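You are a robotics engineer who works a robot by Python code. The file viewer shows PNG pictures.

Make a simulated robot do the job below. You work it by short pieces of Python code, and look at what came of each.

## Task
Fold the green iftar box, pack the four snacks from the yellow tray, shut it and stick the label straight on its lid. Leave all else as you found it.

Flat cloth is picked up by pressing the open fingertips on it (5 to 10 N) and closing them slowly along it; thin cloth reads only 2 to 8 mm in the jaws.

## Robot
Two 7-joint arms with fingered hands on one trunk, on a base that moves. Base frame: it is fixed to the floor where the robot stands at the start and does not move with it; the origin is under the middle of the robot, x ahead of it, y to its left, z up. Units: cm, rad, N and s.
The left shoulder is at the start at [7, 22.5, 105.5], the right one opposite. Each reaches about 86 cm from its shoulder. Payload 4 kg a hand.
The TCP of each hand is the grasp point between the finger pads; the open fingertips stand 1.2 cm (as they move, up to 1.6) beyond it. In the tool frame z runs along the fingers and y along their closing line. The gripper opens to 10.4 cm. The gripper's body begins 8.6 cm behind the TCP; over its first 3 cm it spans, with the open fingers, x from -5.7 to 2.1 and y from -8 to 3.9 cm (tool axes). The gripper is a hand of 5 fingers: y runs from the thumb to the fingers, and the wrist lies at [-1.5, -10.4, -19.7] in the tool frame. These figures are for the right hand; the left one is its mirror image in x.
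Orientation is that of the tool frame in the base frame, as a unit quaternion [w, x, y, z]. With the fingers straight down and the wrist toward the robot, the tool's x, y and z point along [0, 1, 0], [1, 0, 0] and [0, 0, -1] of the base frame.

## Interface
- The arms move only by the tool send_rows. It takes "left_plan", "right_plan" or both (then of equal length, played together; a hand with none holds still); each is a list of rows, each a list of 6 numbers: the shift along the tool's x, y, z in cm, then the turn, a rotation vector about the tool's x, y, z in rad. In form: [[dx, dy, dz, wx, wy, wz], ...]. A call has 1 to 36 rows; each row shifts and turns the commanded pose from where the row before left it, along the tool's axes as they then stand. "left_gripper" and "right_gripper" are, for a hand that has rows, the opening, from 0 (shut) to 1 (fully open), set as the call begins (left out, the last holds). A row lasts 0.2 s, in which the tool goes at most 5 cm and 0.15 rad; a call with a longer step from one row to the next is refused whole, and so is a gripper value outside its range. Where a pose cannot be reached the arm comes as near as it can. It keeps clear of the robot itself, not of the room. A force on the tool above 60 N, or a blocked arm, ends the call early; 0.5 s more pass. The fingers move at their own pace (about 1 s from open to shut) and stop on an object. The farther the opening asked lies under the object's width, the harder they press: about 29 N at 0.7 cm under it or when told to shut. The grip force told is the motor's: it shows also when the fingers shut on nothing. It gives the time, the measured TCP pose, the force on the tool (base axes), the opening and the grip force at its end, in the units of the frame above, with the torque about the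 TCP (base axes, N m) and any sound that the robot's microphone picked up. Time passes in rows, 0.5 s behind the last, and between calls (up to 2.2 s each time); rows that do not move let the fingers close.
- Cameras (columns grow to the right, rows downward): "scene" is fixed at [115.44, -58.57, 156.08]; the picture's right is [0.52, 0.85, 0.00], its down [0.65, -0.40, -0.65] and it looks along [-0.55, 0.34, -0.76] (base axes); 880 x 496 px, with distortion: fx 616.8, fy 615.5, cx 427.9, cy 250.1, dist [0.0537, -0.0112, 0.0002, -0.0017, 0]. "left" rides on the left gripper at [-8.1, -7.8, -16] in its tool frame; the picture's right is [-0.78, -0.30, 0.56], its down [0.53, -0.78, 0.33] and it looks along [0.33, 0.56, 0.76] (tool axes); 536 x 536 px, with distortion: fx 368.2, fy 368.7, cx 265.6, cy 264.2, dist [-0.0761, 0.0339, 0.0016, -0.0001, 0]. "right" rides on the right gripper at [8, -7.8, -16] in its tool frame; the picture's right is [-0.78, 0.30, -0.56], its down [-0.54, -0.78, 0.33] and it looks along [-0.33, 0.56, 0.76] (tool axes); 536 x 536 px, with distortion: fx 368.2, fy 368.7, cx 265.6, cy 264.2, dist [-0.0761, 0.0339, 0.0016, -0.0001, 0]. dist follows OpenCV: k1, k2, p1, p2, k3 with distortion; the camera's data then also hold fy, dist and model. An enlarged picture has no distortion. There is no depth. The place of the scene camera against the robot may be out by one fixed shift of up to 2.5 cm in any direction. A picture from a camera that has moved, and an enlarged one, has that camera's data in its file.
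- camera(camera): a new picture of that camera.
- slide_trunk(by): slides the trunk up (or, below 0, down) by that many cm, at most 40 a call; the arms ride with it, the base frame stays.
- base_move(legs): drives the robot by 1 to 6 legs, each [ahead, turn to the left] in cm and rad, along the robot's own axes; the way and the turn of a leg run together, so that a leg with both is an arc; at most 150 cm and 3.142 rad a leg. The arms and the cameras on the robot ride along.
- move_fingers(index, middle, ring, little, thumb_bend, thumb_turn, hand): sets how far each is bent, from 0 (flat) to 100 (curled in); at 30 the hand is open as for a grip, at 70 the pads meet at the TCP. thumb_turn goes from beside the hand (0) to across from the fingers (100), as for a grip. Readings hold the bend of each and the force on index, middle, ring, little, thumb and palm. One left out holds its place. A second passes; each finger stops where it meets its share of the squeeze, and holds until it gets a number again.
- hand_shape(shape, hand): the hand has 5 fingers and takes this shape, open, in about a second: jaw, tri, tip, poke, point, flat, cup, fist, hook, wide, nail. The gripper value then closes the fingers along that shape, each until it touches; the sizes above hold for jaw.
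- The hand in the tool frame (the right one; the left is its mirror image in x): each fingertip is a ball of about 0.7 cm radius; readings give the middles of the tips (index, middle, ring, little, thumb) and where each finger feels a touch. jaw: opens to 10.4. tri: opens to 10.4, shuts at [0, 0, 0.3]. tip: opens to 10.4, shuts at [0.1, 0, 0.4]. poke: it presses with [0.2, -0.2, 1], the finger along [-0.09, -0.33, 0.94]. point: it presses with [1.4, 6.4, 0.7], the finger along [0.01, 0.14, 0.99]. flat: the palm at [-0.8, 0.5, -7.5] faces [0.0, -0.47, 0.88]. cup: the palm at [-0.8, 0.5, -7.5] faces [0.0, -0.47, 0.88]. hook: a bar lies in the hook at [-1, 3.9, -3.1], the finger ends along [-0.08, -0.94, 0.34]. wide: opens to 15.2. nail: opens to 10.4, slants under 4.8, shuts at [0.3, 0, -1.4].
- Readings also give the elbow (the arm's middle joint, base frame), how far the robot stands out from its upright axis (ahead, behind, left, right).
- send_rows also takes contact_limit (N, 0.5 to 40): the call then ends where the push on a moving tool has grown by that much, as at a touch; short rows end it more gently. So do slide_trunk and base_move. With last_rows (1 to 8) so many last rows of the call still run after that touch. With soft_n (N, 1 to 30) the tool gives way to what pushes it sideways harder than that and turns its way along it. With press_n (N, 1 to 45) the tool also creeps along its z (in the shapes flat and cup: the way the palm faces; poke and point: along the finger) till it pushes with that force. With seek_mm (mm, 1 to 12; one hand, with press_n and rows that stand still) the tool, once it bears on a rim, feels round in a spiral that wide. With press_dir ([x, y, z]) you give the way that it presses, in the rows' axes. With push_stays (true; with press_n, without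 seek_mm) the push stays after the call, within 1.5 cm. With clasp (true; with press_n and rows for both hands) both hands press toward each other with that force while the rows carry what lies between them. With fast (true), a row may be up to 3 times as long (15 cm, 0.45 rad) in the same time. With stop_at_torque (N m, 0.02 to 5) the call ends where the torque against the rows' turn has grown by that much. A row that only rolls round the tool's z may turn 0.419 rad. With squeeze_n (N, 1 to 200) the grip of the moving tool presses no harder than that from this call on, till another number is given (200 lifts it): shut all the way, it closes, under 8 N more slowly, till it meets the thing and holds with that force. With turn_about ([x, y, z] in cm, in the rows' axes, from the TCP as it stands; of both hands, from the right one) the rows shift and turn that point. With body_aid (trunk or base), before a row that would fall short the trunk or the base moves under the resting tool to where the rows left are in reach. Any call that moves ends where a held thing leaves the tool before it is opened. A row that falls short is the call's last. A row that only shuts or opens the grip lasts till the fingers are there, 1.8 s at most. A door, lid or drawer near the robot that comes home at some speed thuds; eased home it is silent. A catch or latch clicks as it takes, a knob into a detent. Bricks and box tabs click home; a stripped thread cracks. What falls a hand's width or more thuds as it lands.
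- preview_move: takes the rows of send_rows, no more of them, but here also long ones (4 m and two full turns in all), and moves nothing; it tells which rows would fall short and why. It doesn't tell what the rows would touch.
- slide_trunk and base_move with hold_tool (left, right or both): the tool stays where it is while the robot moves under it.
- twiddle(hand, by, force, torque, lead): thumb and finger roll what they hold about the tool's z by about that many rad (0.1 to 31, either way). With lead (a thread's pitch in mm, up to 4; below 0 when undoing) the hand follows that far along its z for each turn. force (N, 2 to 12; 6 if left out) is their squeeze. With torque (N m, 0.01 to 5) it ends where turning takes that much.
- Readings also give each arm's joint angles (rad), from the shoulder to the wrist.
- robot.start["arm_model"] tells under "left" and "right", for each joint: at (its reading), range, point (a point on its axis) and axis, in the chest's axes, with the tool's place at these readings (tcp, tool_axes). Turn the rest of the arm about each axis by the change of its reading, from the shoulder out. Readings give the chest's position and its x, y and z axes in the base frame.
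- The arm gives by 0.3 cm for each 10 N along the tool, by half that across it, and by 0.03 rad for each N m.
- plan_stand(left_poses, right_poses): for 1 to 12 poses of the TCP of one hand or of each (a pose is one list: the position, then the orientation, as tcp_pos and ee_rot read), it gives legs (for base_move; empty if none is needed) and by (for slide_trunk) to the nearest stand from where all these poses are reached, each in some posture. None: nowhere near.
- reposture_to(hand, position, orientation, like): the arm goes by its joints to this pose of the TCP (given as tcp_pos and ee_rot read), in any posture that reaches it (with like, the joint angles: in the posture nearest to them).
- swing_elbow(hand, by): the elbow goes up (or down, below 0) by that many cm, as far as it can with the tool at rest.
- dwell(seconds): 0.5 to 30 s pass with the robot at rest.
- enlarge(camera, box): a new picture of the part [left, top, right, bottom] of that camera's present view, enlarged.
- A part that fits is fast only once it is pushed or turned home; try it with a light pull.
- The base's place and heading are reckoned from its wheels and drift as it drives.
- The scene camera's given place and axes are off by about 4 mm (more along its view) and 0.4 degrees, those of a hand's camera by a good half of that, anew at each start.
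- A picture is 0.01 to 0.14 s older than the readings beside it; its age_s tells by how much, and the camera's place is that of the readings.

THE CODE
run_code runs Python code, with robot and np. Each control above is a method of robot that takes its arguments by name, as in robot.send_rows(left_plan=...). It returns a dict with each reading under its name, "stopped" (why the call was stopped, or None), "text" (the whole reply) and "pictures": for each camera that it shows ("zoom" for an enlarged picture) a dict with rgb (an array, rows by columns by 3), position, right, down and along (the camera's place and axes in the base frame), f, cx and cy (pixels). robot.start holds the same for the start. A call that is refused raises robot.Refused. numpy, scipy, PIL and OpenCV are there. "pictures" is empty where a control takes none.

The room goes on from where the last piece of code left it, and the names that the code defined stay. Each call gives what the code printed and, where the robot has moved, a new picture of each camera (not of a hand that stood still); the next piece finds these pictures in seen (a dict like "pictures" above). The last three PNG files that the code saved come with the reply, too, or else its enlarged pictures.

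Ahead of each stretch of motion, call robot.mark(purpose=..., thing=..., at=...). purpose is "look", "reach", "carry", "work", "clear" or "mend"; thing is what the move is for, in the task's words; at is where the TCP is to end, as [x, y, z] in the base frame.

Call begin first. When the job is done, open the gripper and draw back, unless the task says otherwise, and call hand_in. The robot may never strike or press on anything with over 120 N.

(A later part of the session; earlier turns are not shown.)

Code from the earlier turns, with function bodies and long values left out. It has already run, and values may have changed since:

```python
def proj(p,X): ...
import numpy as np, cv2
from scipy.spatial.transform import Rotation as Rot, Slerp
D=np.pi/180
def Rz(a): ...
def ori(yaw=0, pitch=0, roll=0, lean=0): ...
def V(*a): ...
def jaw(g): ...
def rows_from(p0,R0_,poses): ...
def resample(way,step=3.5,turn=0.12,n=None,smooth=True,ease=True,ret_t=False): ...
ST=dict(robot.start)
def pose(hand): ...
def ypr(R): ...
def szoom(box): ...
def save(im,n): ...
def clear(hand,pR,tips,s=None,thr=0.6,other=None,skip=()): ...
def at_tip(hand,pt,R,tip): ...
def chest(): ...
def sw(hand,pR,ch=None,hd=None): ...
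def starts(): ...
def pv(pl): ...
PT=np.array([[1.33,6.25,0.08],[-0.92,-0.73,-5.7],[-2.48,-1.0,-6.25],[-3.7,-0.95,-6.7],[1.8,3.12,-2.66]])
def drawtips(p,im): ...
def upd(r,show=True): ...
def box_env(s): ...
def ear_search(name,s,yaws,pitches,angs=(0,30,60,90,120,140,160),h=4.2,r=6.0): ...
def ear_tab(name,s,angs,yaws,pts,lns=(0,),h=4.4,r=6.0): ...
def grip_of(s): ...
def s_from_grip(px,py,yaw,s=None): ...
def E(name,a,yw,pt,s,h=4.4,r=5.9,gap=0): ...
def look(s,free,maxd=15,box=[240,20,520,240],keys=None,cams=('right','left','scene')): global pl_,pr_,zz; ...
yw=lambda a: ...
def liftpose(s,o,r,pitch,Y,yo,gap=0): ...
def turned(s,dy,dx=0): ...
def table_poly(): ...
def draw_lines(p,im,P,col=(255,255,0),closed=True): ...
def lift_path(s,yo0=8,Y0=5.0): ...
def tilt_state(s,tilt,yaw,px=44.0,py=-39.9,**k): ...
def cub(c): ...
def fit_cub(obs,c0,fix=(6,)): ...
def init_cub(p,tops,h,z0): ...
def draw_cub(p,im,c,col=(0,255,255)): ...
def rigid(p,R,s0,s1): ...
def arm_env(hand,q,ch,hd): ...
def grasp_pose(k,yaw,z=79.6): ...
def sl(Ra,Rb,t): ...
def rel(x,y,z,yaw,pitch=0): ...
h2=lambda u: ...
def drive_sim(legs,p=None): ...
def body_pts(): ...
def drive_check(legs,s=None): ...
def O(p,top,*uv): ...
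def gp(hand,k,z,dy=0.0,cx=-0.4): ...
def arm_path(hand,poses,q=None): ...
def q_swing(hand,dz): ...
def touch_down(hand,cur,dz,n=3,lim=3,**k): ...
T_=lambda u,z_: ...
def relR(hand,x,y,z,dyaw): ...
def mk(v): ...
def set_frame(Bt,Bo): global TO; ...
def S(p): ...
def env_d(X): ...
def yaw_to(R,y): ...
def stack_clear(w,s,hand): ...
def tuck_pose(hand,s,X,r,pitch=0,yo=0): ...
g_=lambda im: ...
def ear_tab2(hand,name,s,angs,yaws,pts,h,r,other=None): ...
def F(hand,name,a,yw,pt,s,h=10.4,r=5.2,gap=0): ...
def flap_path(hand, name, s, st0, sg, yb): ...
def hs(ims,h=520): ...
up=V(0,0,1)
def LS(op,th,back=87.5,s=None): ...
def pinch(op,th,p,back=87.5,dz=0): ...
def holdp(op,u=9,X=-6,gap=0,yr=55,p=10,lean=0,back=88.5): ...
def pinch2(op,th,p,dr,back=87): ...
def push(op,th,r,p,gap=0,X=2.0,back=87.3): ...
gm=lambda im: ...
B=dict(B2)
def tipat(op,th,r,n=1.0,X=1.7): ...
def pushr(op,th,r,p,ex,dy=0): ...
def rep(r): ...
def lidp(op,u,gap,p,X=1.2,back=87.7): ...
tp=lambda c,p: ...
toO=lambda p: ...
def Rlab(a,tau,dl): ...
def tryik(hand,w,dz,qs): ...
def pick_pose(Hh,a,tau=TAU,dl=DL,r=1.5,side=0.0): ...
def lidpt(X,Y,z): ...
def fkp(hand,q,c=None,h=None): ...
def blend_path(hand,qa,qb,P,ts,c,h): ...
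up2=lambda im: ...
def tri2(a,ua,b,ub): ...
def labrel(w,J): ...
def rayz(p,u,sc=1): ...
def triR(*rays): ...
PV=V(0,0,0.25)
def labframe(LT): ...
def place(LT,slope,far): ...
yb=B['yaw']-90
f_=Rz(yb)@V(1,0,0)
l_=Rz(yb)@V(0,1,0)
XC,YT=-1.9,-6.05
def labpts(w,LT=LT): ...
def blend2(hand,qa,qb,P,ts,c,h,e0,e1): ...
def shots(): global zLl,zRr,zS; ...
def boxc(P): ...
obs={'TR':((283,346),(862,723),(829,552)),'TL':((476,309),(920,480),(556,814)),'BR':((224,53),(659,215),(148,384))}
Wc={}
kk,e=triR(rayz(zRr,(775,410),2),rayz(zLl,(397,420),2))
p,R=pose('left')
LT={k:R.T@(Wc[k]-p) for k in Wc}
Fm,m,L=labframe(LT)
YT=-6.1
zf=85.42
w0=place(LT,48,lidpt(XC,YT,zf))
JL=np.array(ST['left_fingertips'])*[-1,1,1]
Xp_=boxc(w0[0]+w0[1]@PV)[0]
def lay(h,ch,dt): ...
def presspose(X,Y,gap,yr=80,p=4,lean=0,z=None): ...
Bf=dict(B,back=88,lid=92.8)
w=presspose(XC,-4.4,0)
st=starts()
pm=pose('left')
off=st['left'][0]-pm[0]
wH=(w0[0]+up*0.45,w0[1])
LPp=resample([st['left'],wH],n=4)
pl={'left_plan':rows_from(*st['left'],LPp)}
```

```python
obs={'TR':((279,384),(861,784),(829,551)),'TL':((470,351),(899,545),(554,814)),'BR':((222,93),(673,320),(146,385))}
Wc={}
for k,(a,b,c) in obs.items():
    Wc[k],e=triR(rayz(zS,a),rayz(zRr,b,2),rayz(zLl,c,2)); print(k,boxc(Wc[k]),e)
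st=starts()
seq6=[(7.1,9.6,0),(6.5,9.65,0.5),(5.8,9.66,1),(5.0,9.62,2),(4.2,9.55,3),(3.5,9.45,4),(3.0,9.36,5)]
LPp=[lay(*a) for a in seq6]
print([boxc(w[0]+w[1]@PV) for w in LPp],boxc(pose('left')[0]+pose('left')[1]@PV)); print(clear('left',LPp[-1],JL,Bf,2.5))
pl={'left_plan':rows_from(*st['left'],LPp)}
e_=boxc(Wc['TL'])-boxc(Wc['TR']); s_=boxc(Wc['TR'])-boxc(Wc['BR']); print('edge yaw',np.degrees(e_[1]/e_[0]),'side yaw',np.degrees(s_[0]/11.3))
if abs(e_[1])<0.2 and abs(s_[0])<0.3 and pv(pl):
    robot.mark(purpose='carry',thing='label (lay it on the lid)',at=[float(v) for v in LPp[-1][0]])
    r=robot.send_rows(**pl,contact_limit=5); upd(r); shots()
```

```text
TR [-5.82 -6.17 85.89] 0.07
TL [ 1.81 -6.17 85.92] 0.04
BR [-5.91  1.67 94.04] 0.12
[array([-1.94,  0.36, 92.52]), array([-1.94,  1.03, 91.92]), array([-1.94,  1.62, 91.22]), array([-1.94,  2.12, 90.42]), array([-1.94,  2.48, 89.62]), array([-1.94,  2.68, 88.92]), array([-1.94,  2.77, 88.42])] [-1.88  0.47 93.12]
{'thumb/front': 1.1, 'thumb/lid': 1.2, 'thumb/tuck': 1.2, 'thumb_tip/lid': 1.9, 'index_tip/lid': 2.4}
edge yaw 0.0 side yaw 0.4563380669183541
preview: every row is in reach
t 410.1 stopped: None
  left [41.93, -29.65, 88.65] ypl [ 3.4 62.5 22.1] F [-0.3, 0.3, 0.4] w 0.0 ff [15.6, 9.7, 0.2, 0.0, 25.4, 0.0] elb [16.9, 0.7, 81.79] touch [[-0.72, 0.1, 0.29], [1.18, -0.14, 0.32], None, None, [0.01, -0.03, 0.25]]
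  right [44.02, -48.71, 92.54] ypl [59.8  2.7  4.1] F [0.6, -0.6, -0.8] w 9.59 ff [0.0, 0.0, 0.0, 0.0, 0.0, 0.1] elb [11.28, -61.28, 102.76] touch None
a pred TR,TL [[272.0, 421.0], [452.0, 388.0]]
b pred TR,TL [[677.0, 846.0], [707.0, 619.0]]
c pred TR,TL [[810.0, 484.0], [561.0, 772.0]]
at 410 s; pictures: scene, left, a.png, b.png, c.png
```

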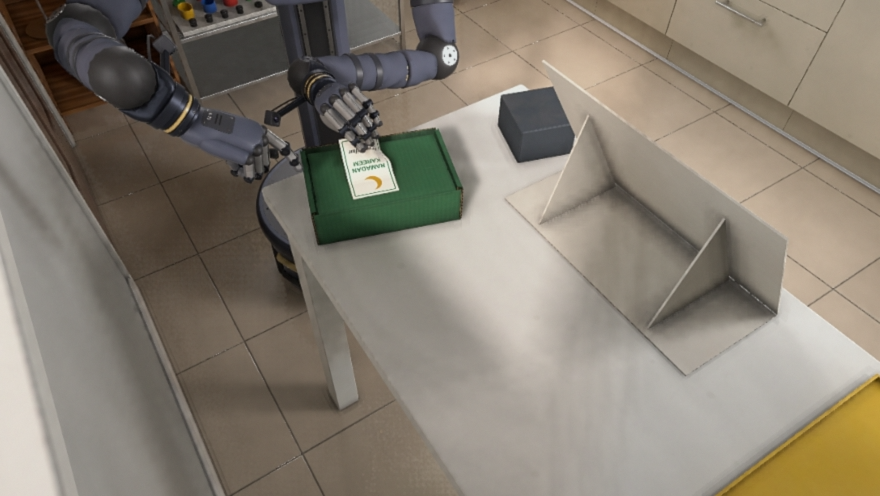

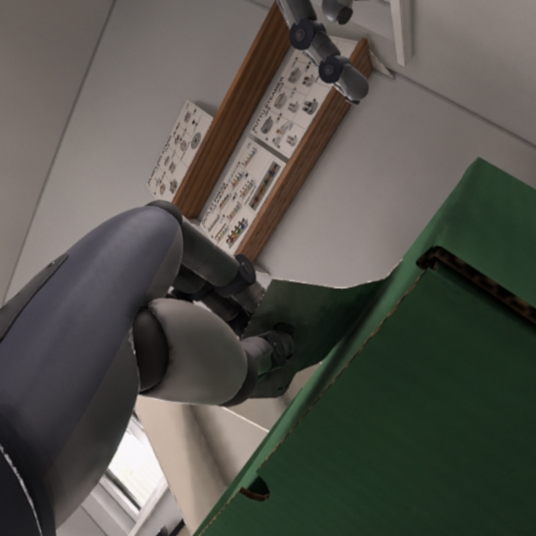

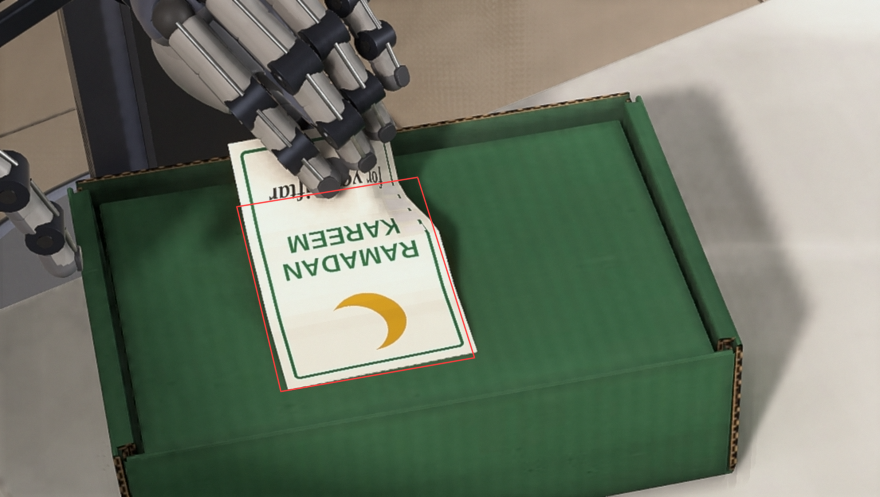

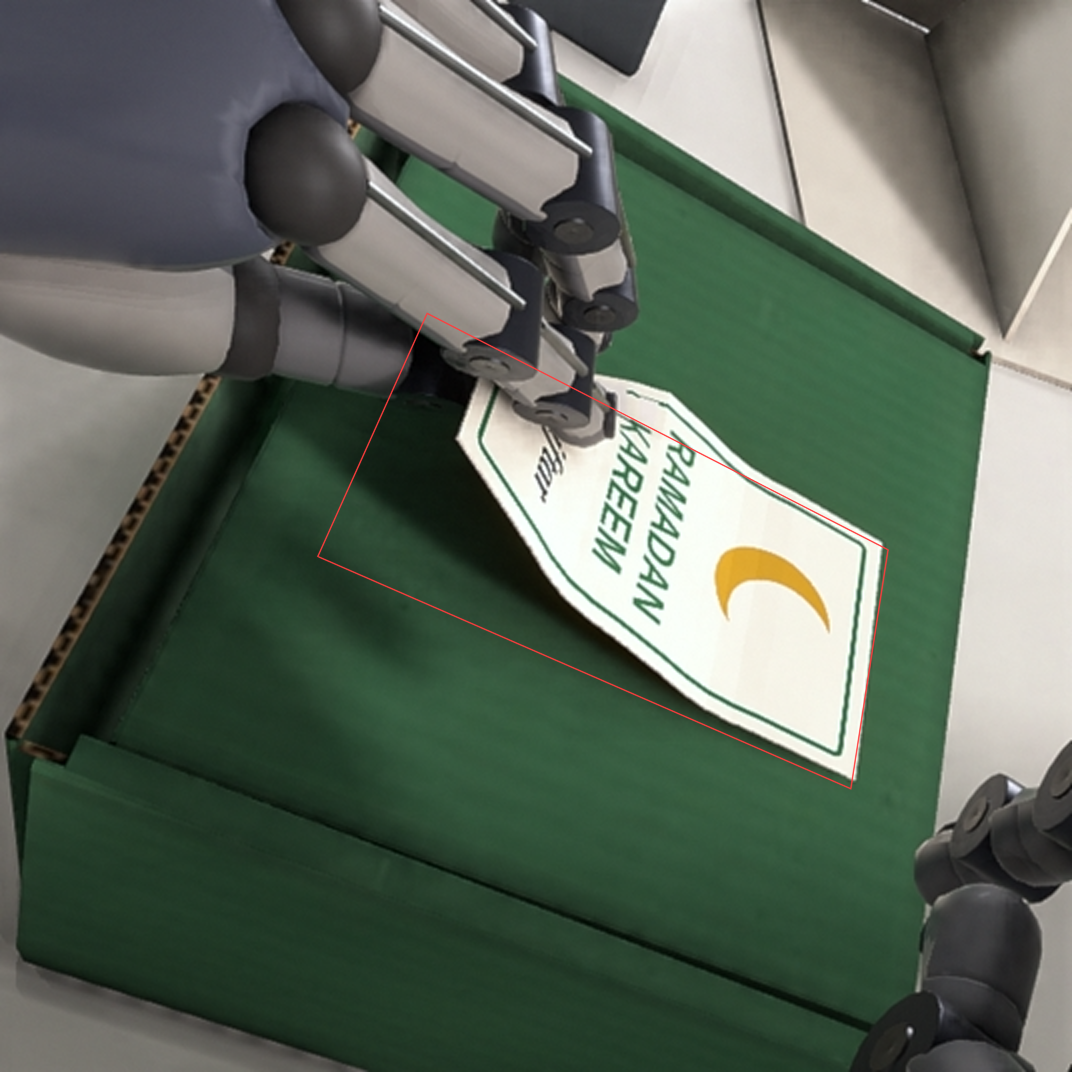

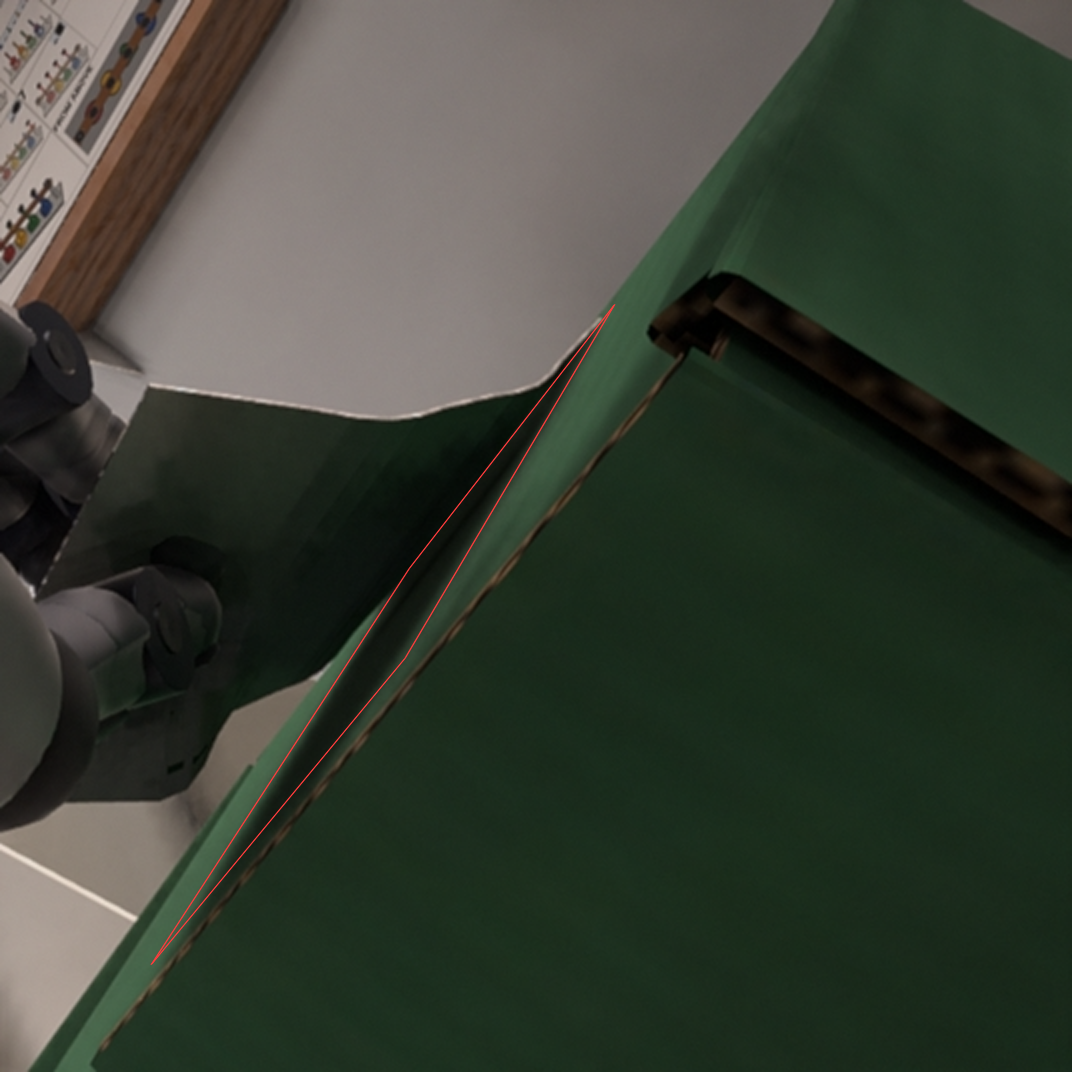

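```python
st=starts(); XL=-1.75
PP=dict(yr=80,p=7,lean=0)
Wr=[presspose(XL-4,-4.5,3.2,**PP),presspose(XL,-4.3,1.2,**PP)]
RP=resample([st['right']]+Wr,n=6)+[presspose(XL,-4.3,g_,**PP) for g_ in(0.45,0.0,-0.25,-0.45,-0.45,-0.45)]
for w in RP[3:]: print(boxc(w[0]+w[1]@PT[0]),clear('right',w,PT,Bf,1.8,('left',pose('left'),JL)))
pl={'right_plan':rows_from(*st['right'],RP)}
if pv(pl):
    robot.mark(purpose='work',thing='label (press its far end onto the lid)',at=[float(v) for v in RP[-1][0]])
    r=robot.send_rows(**pl); upd(r); p,R=pose('right'); print(boxc(p+R@np.array(ST['right_fingertips'][0]))); shots()
```

```text
[-5.21 -4.48 88.99] {}
[-2.92 -4.38 87.82] {'index_tip/lid': 1.6}
[-1.75 -4.3  87.27] {'index_tip/lid': 1.1, 'index/lid': 1.8}
[-1.75 -4.3  86.52] {'index_tip/lid': 0.3, 'index/lid': 1.0}
[-1.75 -4.3  86.07] {'index_tip/lid': -0.1, 'index/lid': 0.6}
[-1.75 -4.3  85.82] {'index_tip/lid': -0.4, 'index/lid': 0.3, 'thumb/lid': 1.7}
[-1.75 -4.3  85.62] {'index_tip/lid': -0.6, 'index/lid': 0.1, 'thumb/lid': 1.5, 'middle/lid': 1.7, 'thumb_tip/lid': 1.8}
[-1.75 -4.3  85.62] {'index_tip/lid': -0.6, 'index/lid': 0.1, 'thumb/lid': 1.5, 'middle/lid': 1.7, 'thumb_tip/lid': 1.8}
[-1.75 -4.3  85.62] {'index_tip/lid': -0.6, 'index/lid': 0.1, 'thumb/lid': 1.5, 'middle/lid': 1.7, 'thumb_tip/lid': 1.8}
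preview: every row is in reach
t 412.5 stopped: None
  left [41.92, -29.64, 88.66] ypl [ 3.2 62.4 22.1] F [1.3, -0.2, -0.6] w 0.0 ff [15.6, 9.5, 0.2, 0.0, 25.2, 0.0] elb [16.9, 0.7, 81.79] touch [[-0.72, 0.0, 0.27], [1.06, -0.07, 0.36], None, None, [0.02, -0.11, 0.34]]
  right [47.23, -37.81, 85.04] ypl [61.9  7.7 -0.4] F [0.2, -1.1, 5.1] w 0.0 ff [4.8, 0.1, 0.0, 0.1, 0.0, 0.0] elb [12.86, -57.66, 97.41] touch [[1.32, 6.32, 0.4], None, None, None, None]
  >> left_mean force: [0.6, 0.17, -0.66]
  >> right_mean force: [-0.85, -0.81, 4.77]
[-1.69 -4.33 85.89]
a pred TR,TL [[272.0, 420.0], [451.0, 388.0]]
b pred TR,TL [[730.0, 1200.0], [764.0, 838.0]]
c pred TR,TL [[812.0, 485.0], [563.0, 773.0]]
at 413 s; pictures: scene, right, a.png, b.png, c.png
```

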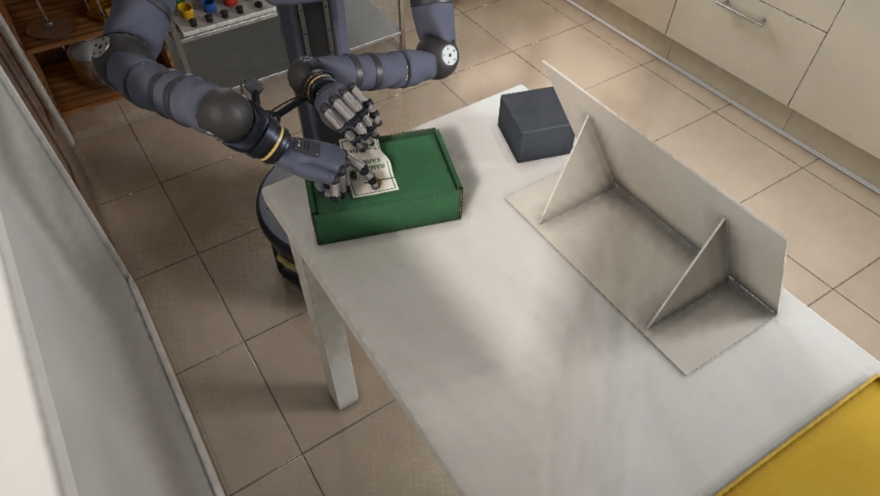

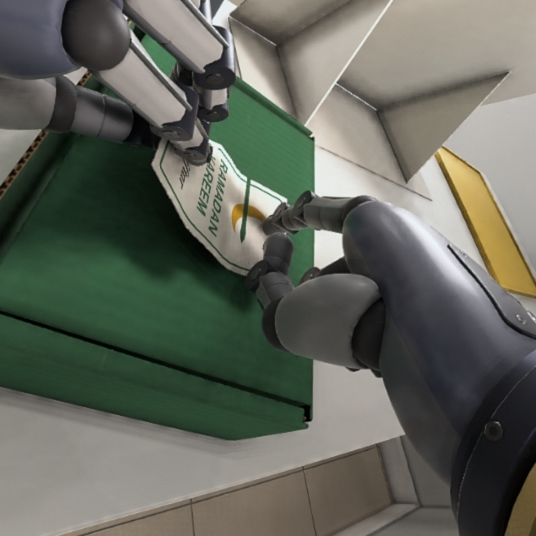

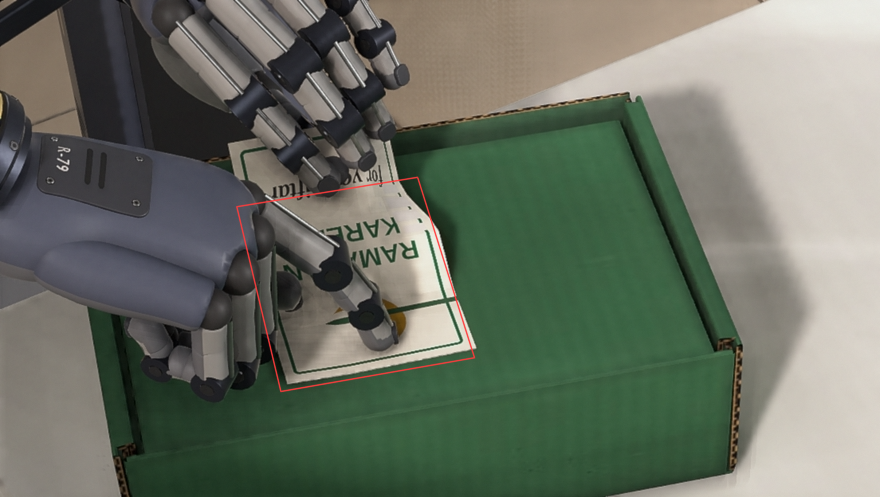

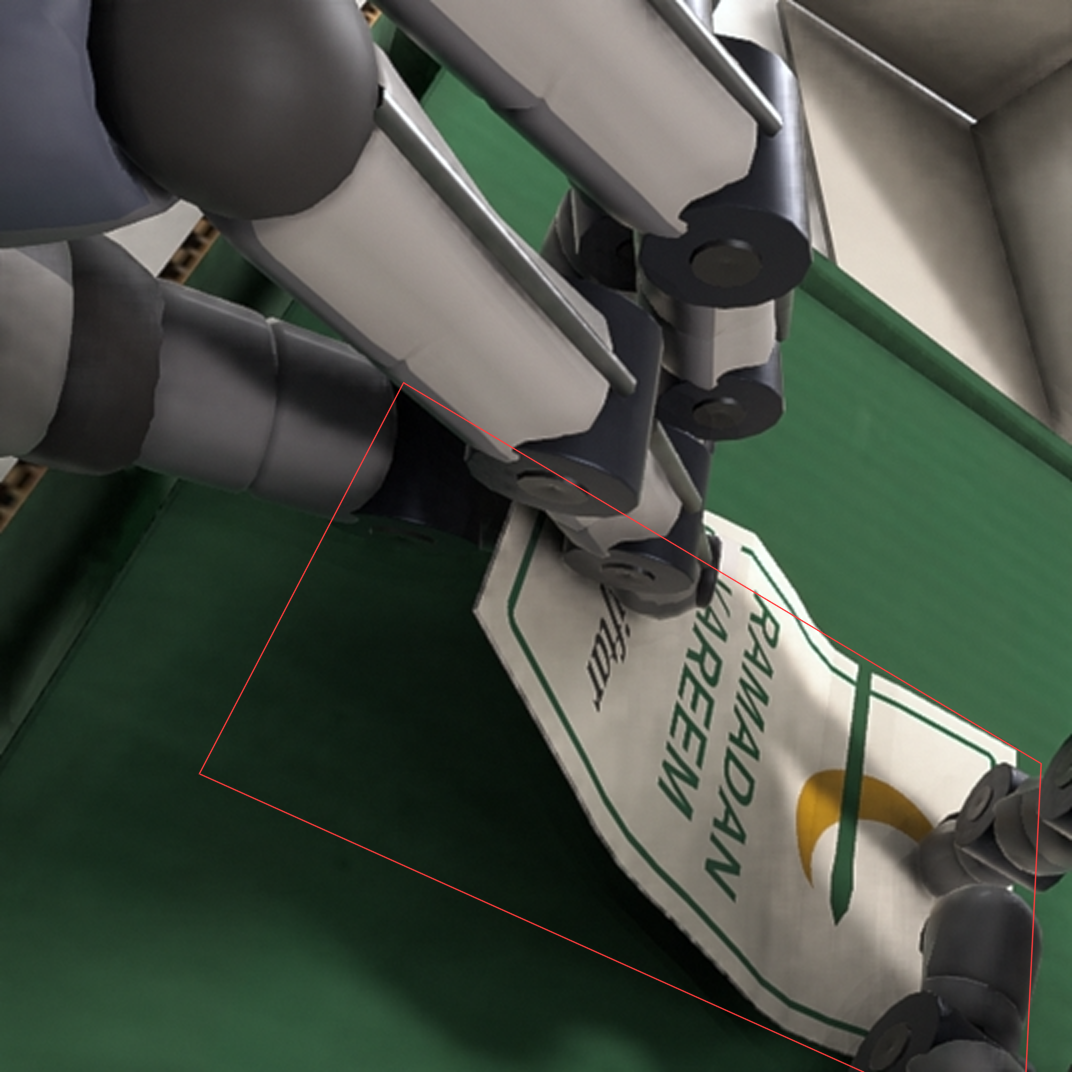

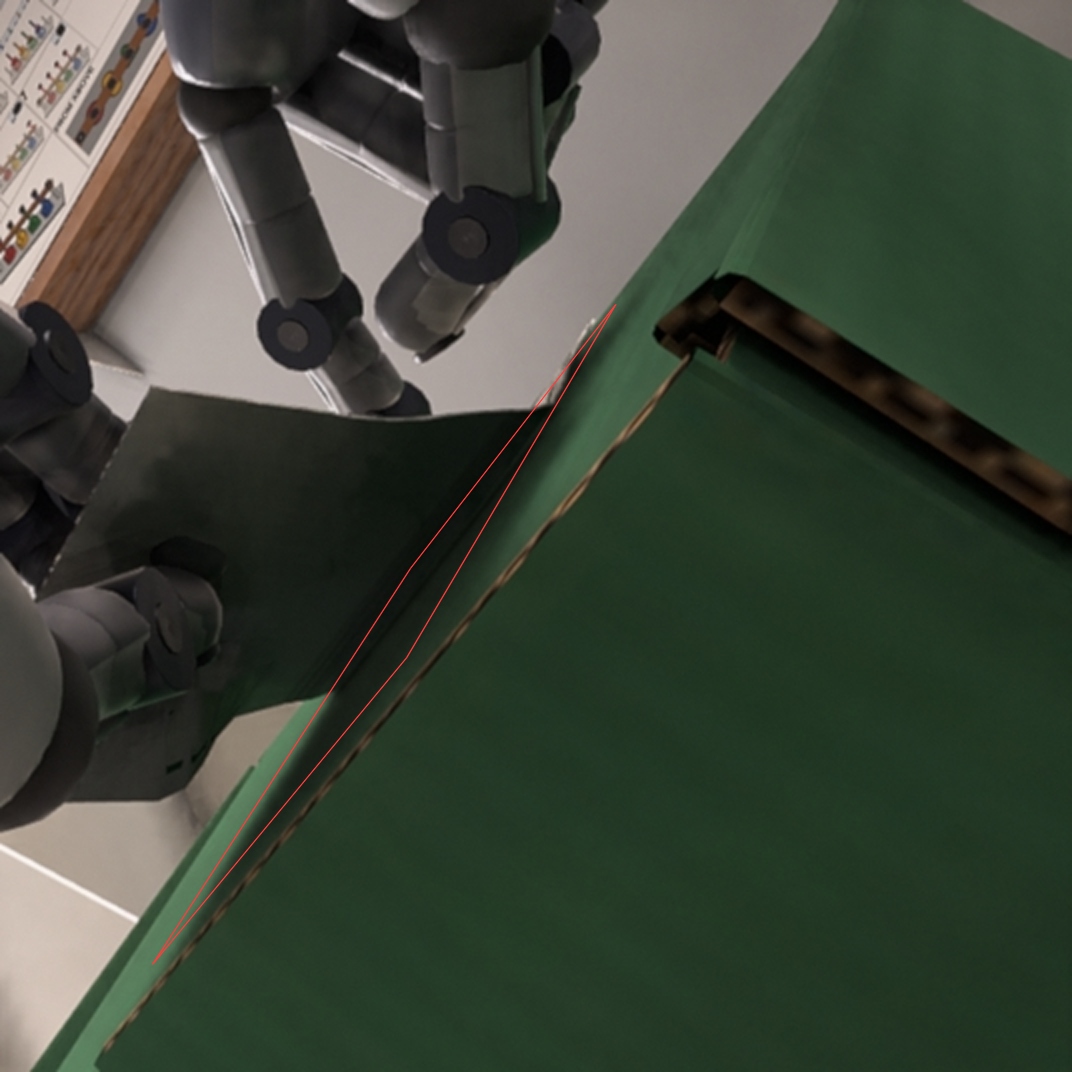

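```python
st=starts()
l0=st['left']
Wl=[l0,l0,l0]+[(l0[0]-f_*d+up*z_,l0[1]) for d,z_ in((0.5,0.15),(1.3,0.3),(2.3,0.45),(3.5,0.7),(4.8,1.2))]
for w in Wl[2:]: print(clear('left',w,jaw(0.17),Bf,1.2,('right',pose('right'),PT)))
pl={'left_plan':rows_from(*l0,Wl)}
if pv(pl):
    robot.mark(purpose='clear',thing='label (let go of its near end)',at=[float(v) for v in Wl[-1][0]])
    r=robot.send_rows(**pl,left_gripper=0.17); upd(r); shots()
```

```text
{'thumb/lid': 0.5, 'thumb/front': 0.6, 'thumb/tuck': 0.8, 'thumb_tip/lid': 1.0}
{'thumb/lid': 0.7, 'thumb/front': 0.8, 'thumb/tuck': 0.9, 'thumb_tip/lid': 1.2}
{'thumb/lid': 0.8, 'thumb/front': 0.9, 'thumb/tuck': 0.9}
{'thumb/front': 0.9, 'thumb/lid': 1.1, 'thumb/tuck': 1.1}
{'thumb/front': 1.1}
{}
preview: every row is in reach
t 416.1 stopped: None
  left [37.38, -28.33, 89.79] ypl [ 3.4 62.5 21.9] F [-0.4, -0.9, -0.4] w 1.72 ff [0.0, 0.0, 0.0, 0.0, 0.0, 0.0] elb [15.51, 1.52, 81.03] touch None
  right [47.25, -37.67, 85.15] ypl [62.3  7.8 -0.3] F [-1.6, 0.8, 4.5] w 0.0 ff [4.9, 0.0, 0.1, 0.0, 0.1, 0.0] elb [13.12, -57.73, 97.73] touch [[1.32, 6.22, 0.39], None, None, None, None]
a pred TR,TL [[247.0, 323.0], [424.0, 293.0]]
b pred TR,TL [[465.0, 1078.0], [553.0, 694.0]]
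c pred TR,TL [[814.0, 481.0], [564.0, 771.0]]
at 416 s; pictures: scene, left, a.png, b.png, c.png
```

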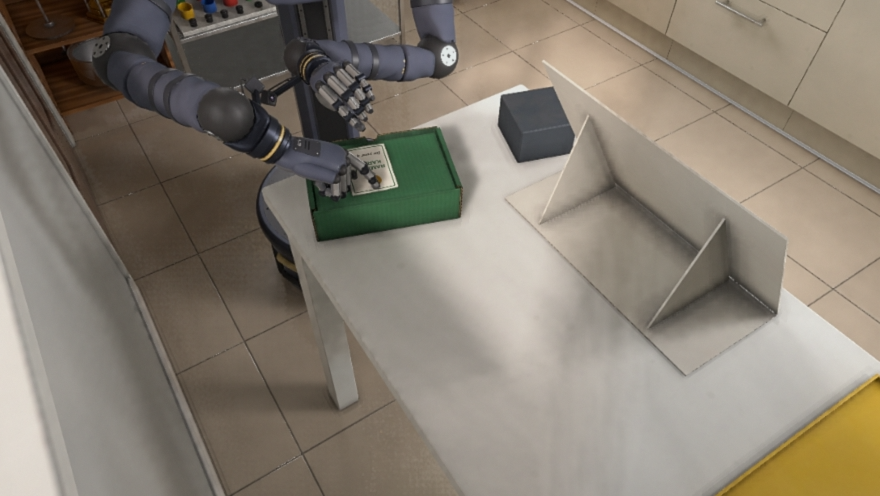

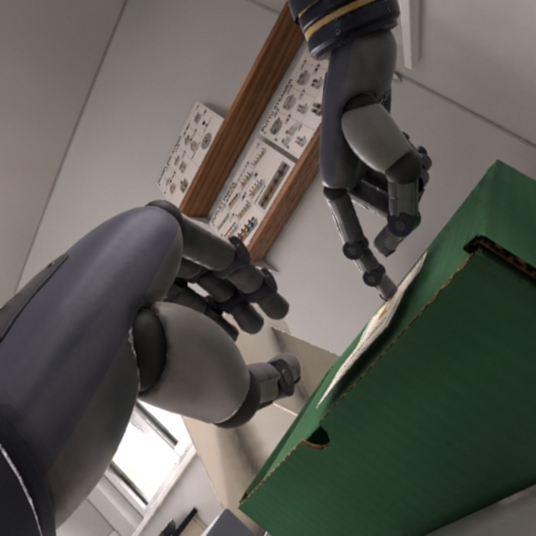

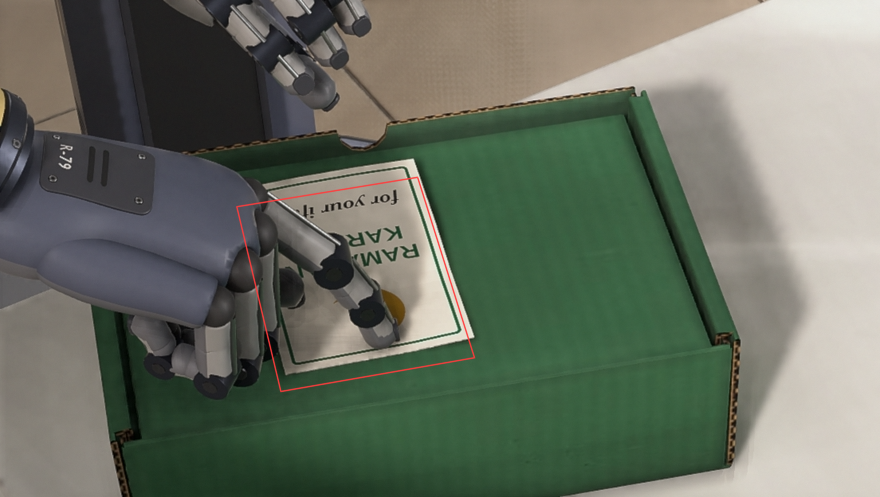

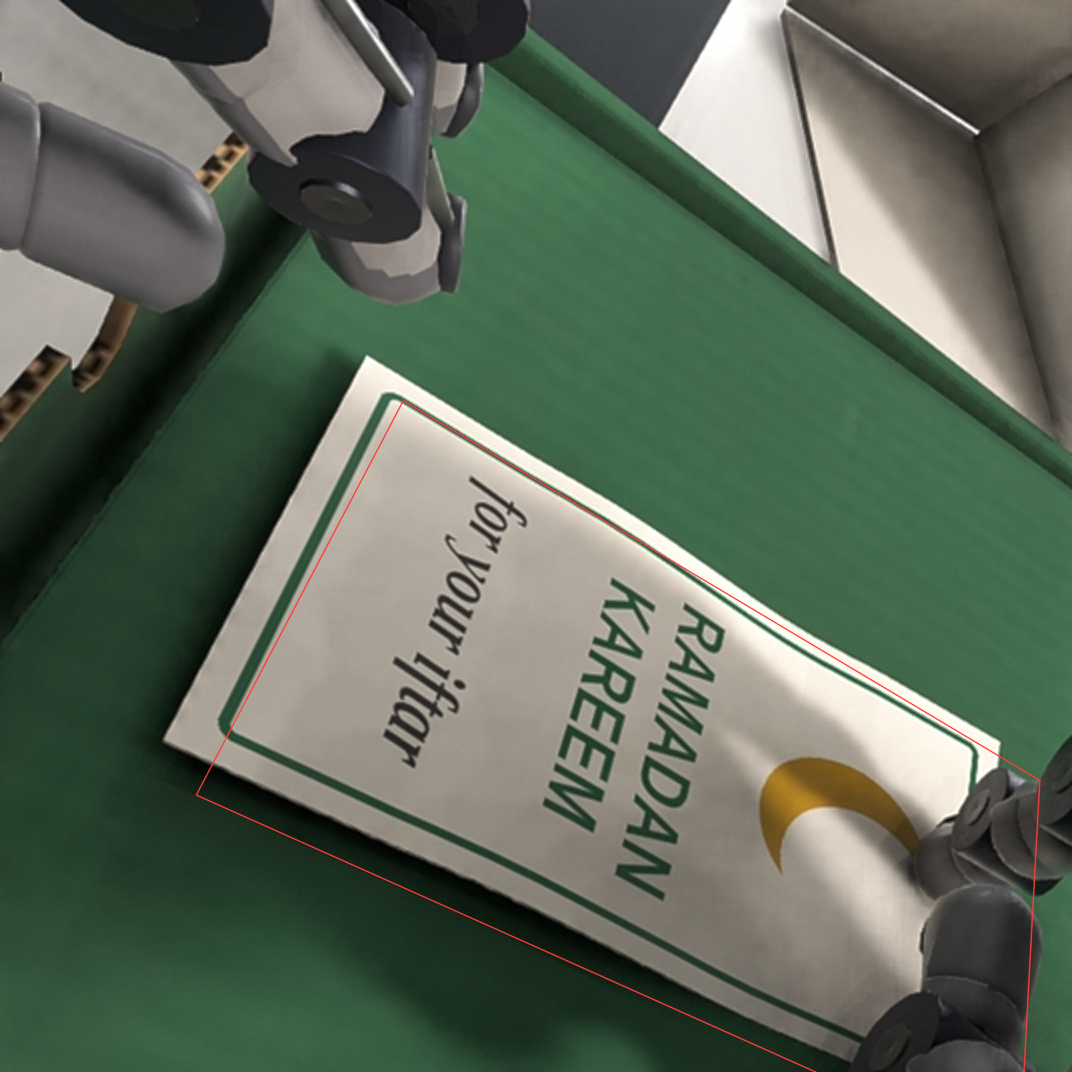

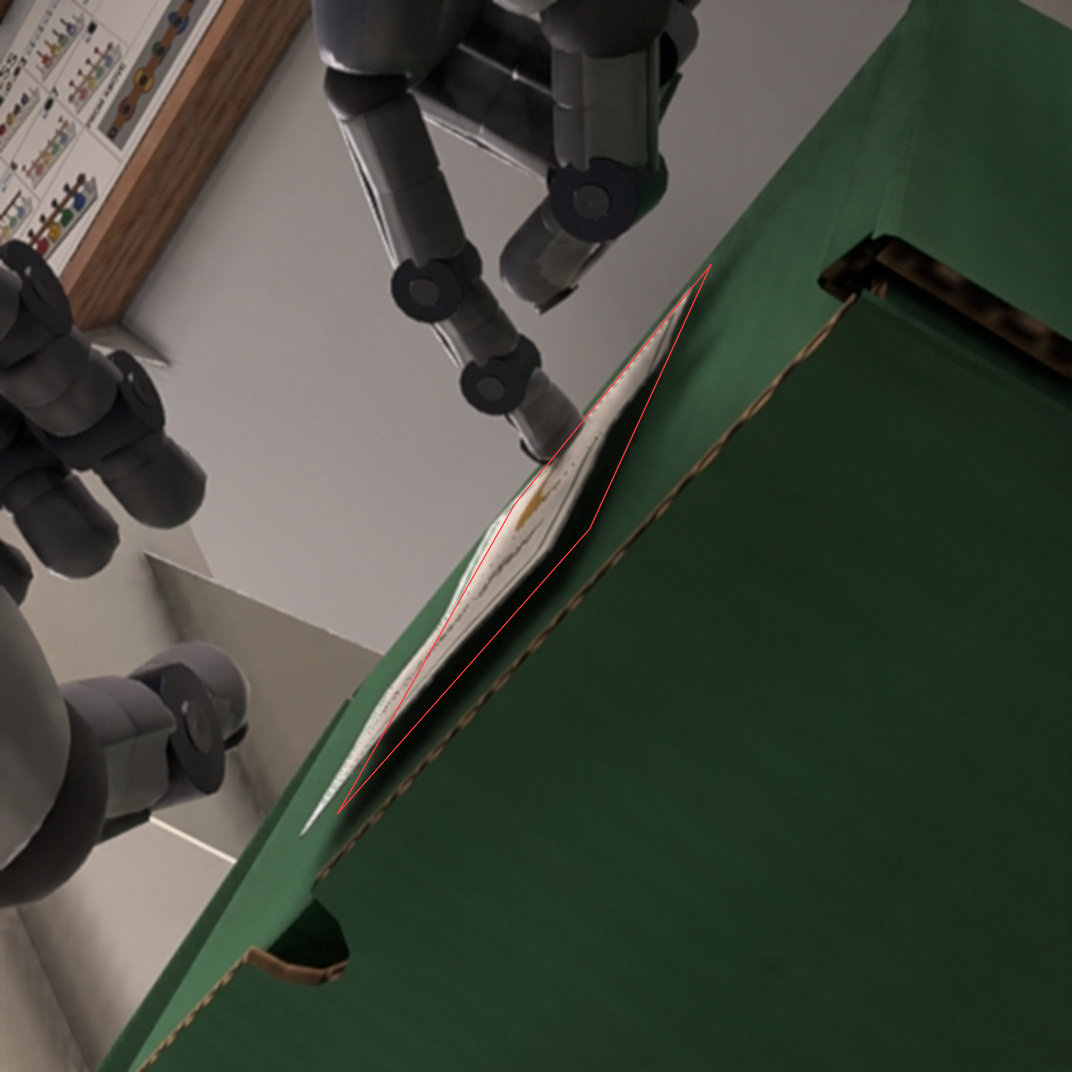

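```python
B2=look(dict(Bf,x=B['x']-0.5,y=B['y']+0.2),['x','y','yaw'],12,[250,40,520,260]); print(B['x'],B['y'],B['yaw'])
Bold=dict(B)
B.update({k:B2[k] for k in('x','y','yaw')}); Bf.update({k:B2[k] for k in('x','y','yaw')}); yb=B['yaw']-90; f_=Rz(yb)@V(1,0,0); l_=Rz(yb)@V(0,1,0)
BLw,e=triR(rayz(zS,(414,159)),rayz(zRr,(367,355),2),rayz(zLl,(301,836),2)); print('BL',boxc(BLw),e)
BRw,e=triR(rayz(zRr,(163,739),2),rayz(zLl,(548,552),2)); print('BR',boxc(BRw),e)
TLw,e=triR(rayz(zS,(474,337)),rayz(zRr,(1000,741),2)); print('TL',boxc(TLw),e)
TRw,e=triR(rayz(zS,(286,374)),rayz(zLl,(690,292),2)); print('TR',boxc(TRw),e)
print('lid FL',boxc(triR(rayz(zS,(624,114)),(lidpt(11.3,6,85.2),-f_))[0]))
p,R=pose('right'); print(boxc(p+R@np.array(ST['right_fingertips'][0])))
```

```text
{'x': 44.91, 'y': -28.33, 'yaw': 70.84} median err px 1.12 n 631
45.40937033616543 -28.641607034003204 72.09370703020451
BL [ 1.76  5.6  85.55] 0.1
BR [-5.67  5.24 85.5 ] 0.03
TL [ 2.14 -5.64 85.61] 0.01
TR [-5.38 -5.92 85.51] 0.03
lid FL [11.24  7.06 85.18]
[-1.67 -4.86 85.97]
at 416 s; pictures: a.png, b.png
```

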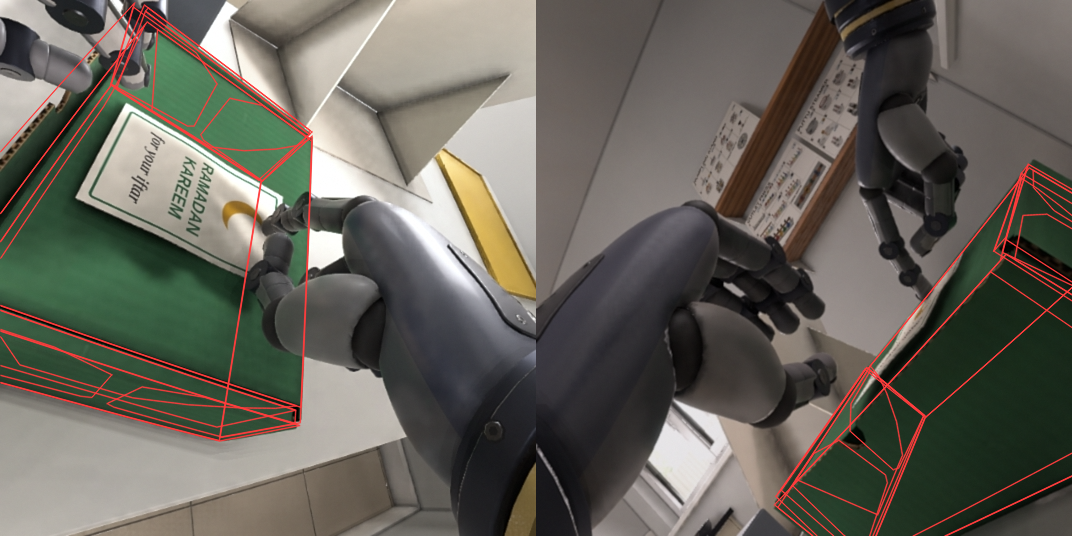

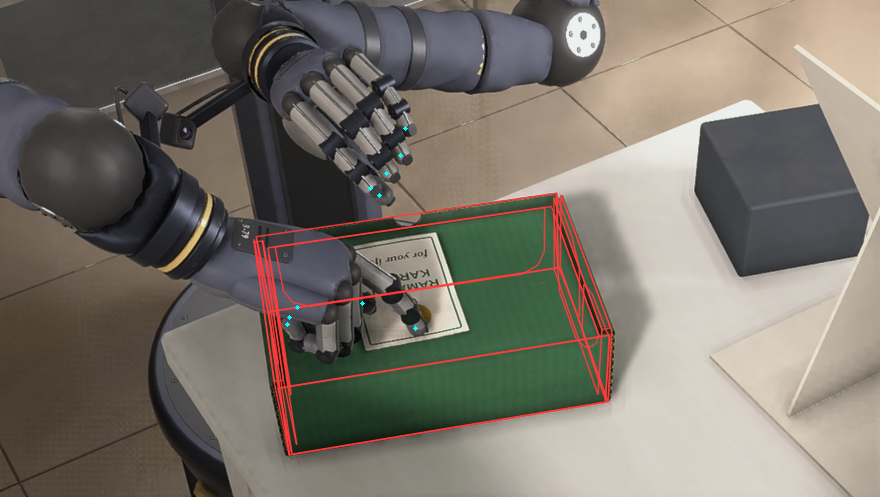

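```python
def topview(p,z=85.35,s=36,ext=(13.5,10)):
    xs=np.arange(-ext[0],ext[0],1/s); ys=np.arange(-ext[1],ext[1],1/s)
    Xg,Yg=np.meshgrid(-xs,ys); P=V(B['x'],B['y'],0)+Xg[...,None]*l_-Yg[...,None]*f_+up*z
    uv=proj(p,P.reshape(-1,3)).reshape(*Xg.shape,2).astype(np.float32)
    return cv2.remap(p['rgb'],uv[...,0],uv[...,1],cv2.INTER_CUBIC)
zS2=szoom([295,110,475,230]); tv=topview(zS2)
prr=robot.camera(camera='right')['pictures']['right']; tv2=topview(prr)
for t_ in(tv,tv2):
    for X in(-11.28,11.28,-5.65,2.05): x=int((13.5-X)*36); t_[::4,x]=(255,40,40)
    for Y in(-7.9,7.1,-5.9,5.6): y=int((10+Y)*36); t_[y,::4]=(255,40,40)
save(tv,'a'); save(tv2,'b')
```

```text
at 416 s; pictures: a.png, b.png
```

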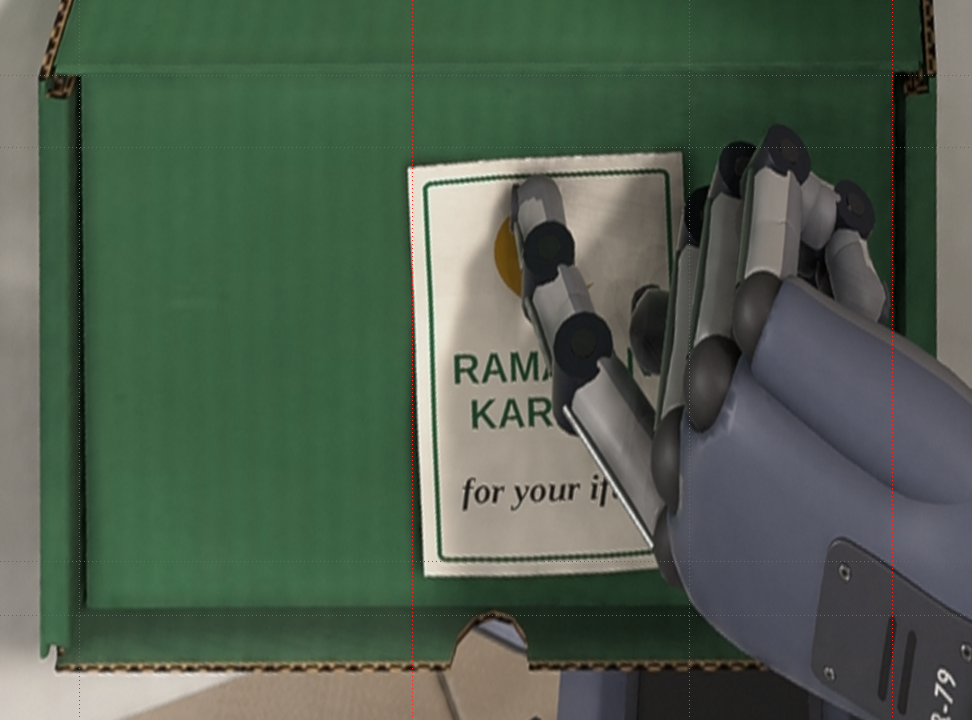

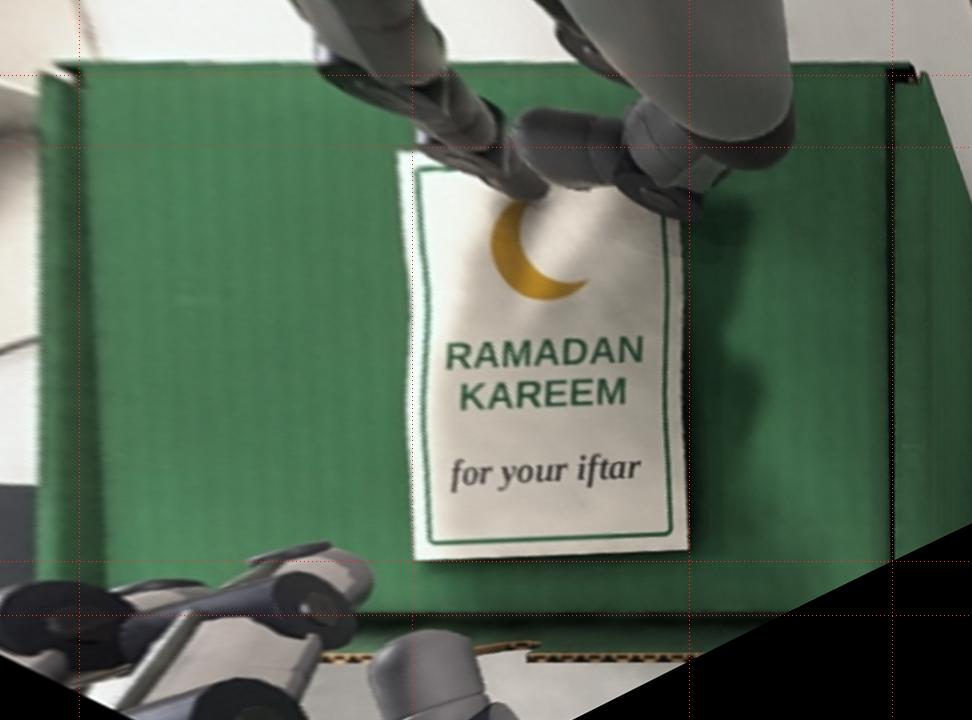

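```python
st=starts(); PP=dict(yr=81,p=4.5,lean=0)
def patch(i,j):  # i: 0 far .. 2 near ; j: +1 left, -1 right
    return (-1.68-0.11*i+2.65*j,-3.95+3.78*i+0.1*j)
dep=[-0.6,-0.66,-0.76]
def taps(seq,start):
    out=[]; prev=start
    for (i,j) in seq:
        X,Y=patch(i,j)
        out+=[presspose(prev[0],prev[1],0.75,**PP),presspose((prev[0]+3*X)/4,(prev[1]+3*Y)/4,1.1,**PP),presspose(X,Y,0.35,**PP),presspose(X,Y,dep[i],**PP),presspose(X,Y,dep[i],**PP),presspose(X,Y,dep[i],**PP)]
        prev=(X,Y)
    return out
c_=boxc(st['right'][0]+st['right'][1]@PT[0]); print(c_)
RP=[(st['right'][0]-up*0.18,st['right'][1])]*2+taps([(1,0),(2,0),(2,1),(1,1),(0,1)],c_[:2])
Lw=(lidpt(6,13.5,92),ori(yb+6,58,0,12))
LPp=resample([st['left'],(st['left'][0]-f_*3.5+up*1.0+l_*2,st['left'][1]),Lw],n=7); LPp+=[LPp[-1]]*(len(RP)-len(LPp))
pl={'left_plan':rows_from(*st['left'],LPp),'right_plan':rows_from(*st['right'],RP)}
print(len(RP))
for i in range(0,len(RP),1):
    a=clear('left',LPp[i],jaw(0.17),Bf,1.5,('right',RP[i],PT)); b={k:v for k,v in clear('right',RP[i],PT,Bf,1.5).items() if not k.startswith('index')}
    if a or b: print(i,a,b)
if pv(pl):
    robot.mark(purpose='work',thing='label (press it down on the lid)',at=[float(v) for v in RP[-1][0]])
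    r=robot.send_rows(**pl); upd(r); p,R=pose('right'); print(boxc(p+R@np.array(ST['right_fingertips'][0])))
    zS2=szoom([295,110,475,230]); save(zS2['rgb'],'a')
```

```text
[-1.81 -4.98 85.52]
32
0 {} {'thumb/lid': 1.3, 'middle/lid': 1.5}
1 {} {'thumb/lid': 1.3, 'middle/lid': 1.5}
11 {} {'thumb/lid': 1.4}
12 {} {'thumb/lid': 1.4}
13 {} {'thumb/lid': 1.4}
17 {} {'thumb/lid': 1.4}
18 {} {'thumb/lid': 1.4}
19 {} {'thumb/lid': 1.4}
preview: every row is in reach
t 422.9 stopped: None
  left [34.02, -18.26, 91.8] ypl [-12.9  58.5  11.7] F [-0.2, -0.3, -0.4] w 1.72 ff [0.0, 0.0, 0.0, 0.0, 0.0, 0.0] elb [15.11, 16.63, 81.58] touch None
  right [47.11, -34.77, 85.37] ypl [62.4  5.9 -0.7] F [-0.3, -1.7, 5.4] w 0.0 ff [5.8, 0.0, 0.0, 0.1, 0.1, 0.0] elb [13.91, -56.56, 97.86] touch [[1.38, 6.33, 0.43], None, None, None, None]
  >> left_mean force: [-0.21, -0.07, 0.42]
  >> right_mean force: [-1.15, -1.51, 5.62]
[ 1.05 -3.76 85.99]
at 423 s; pictures: scene, right, left, a.png
```

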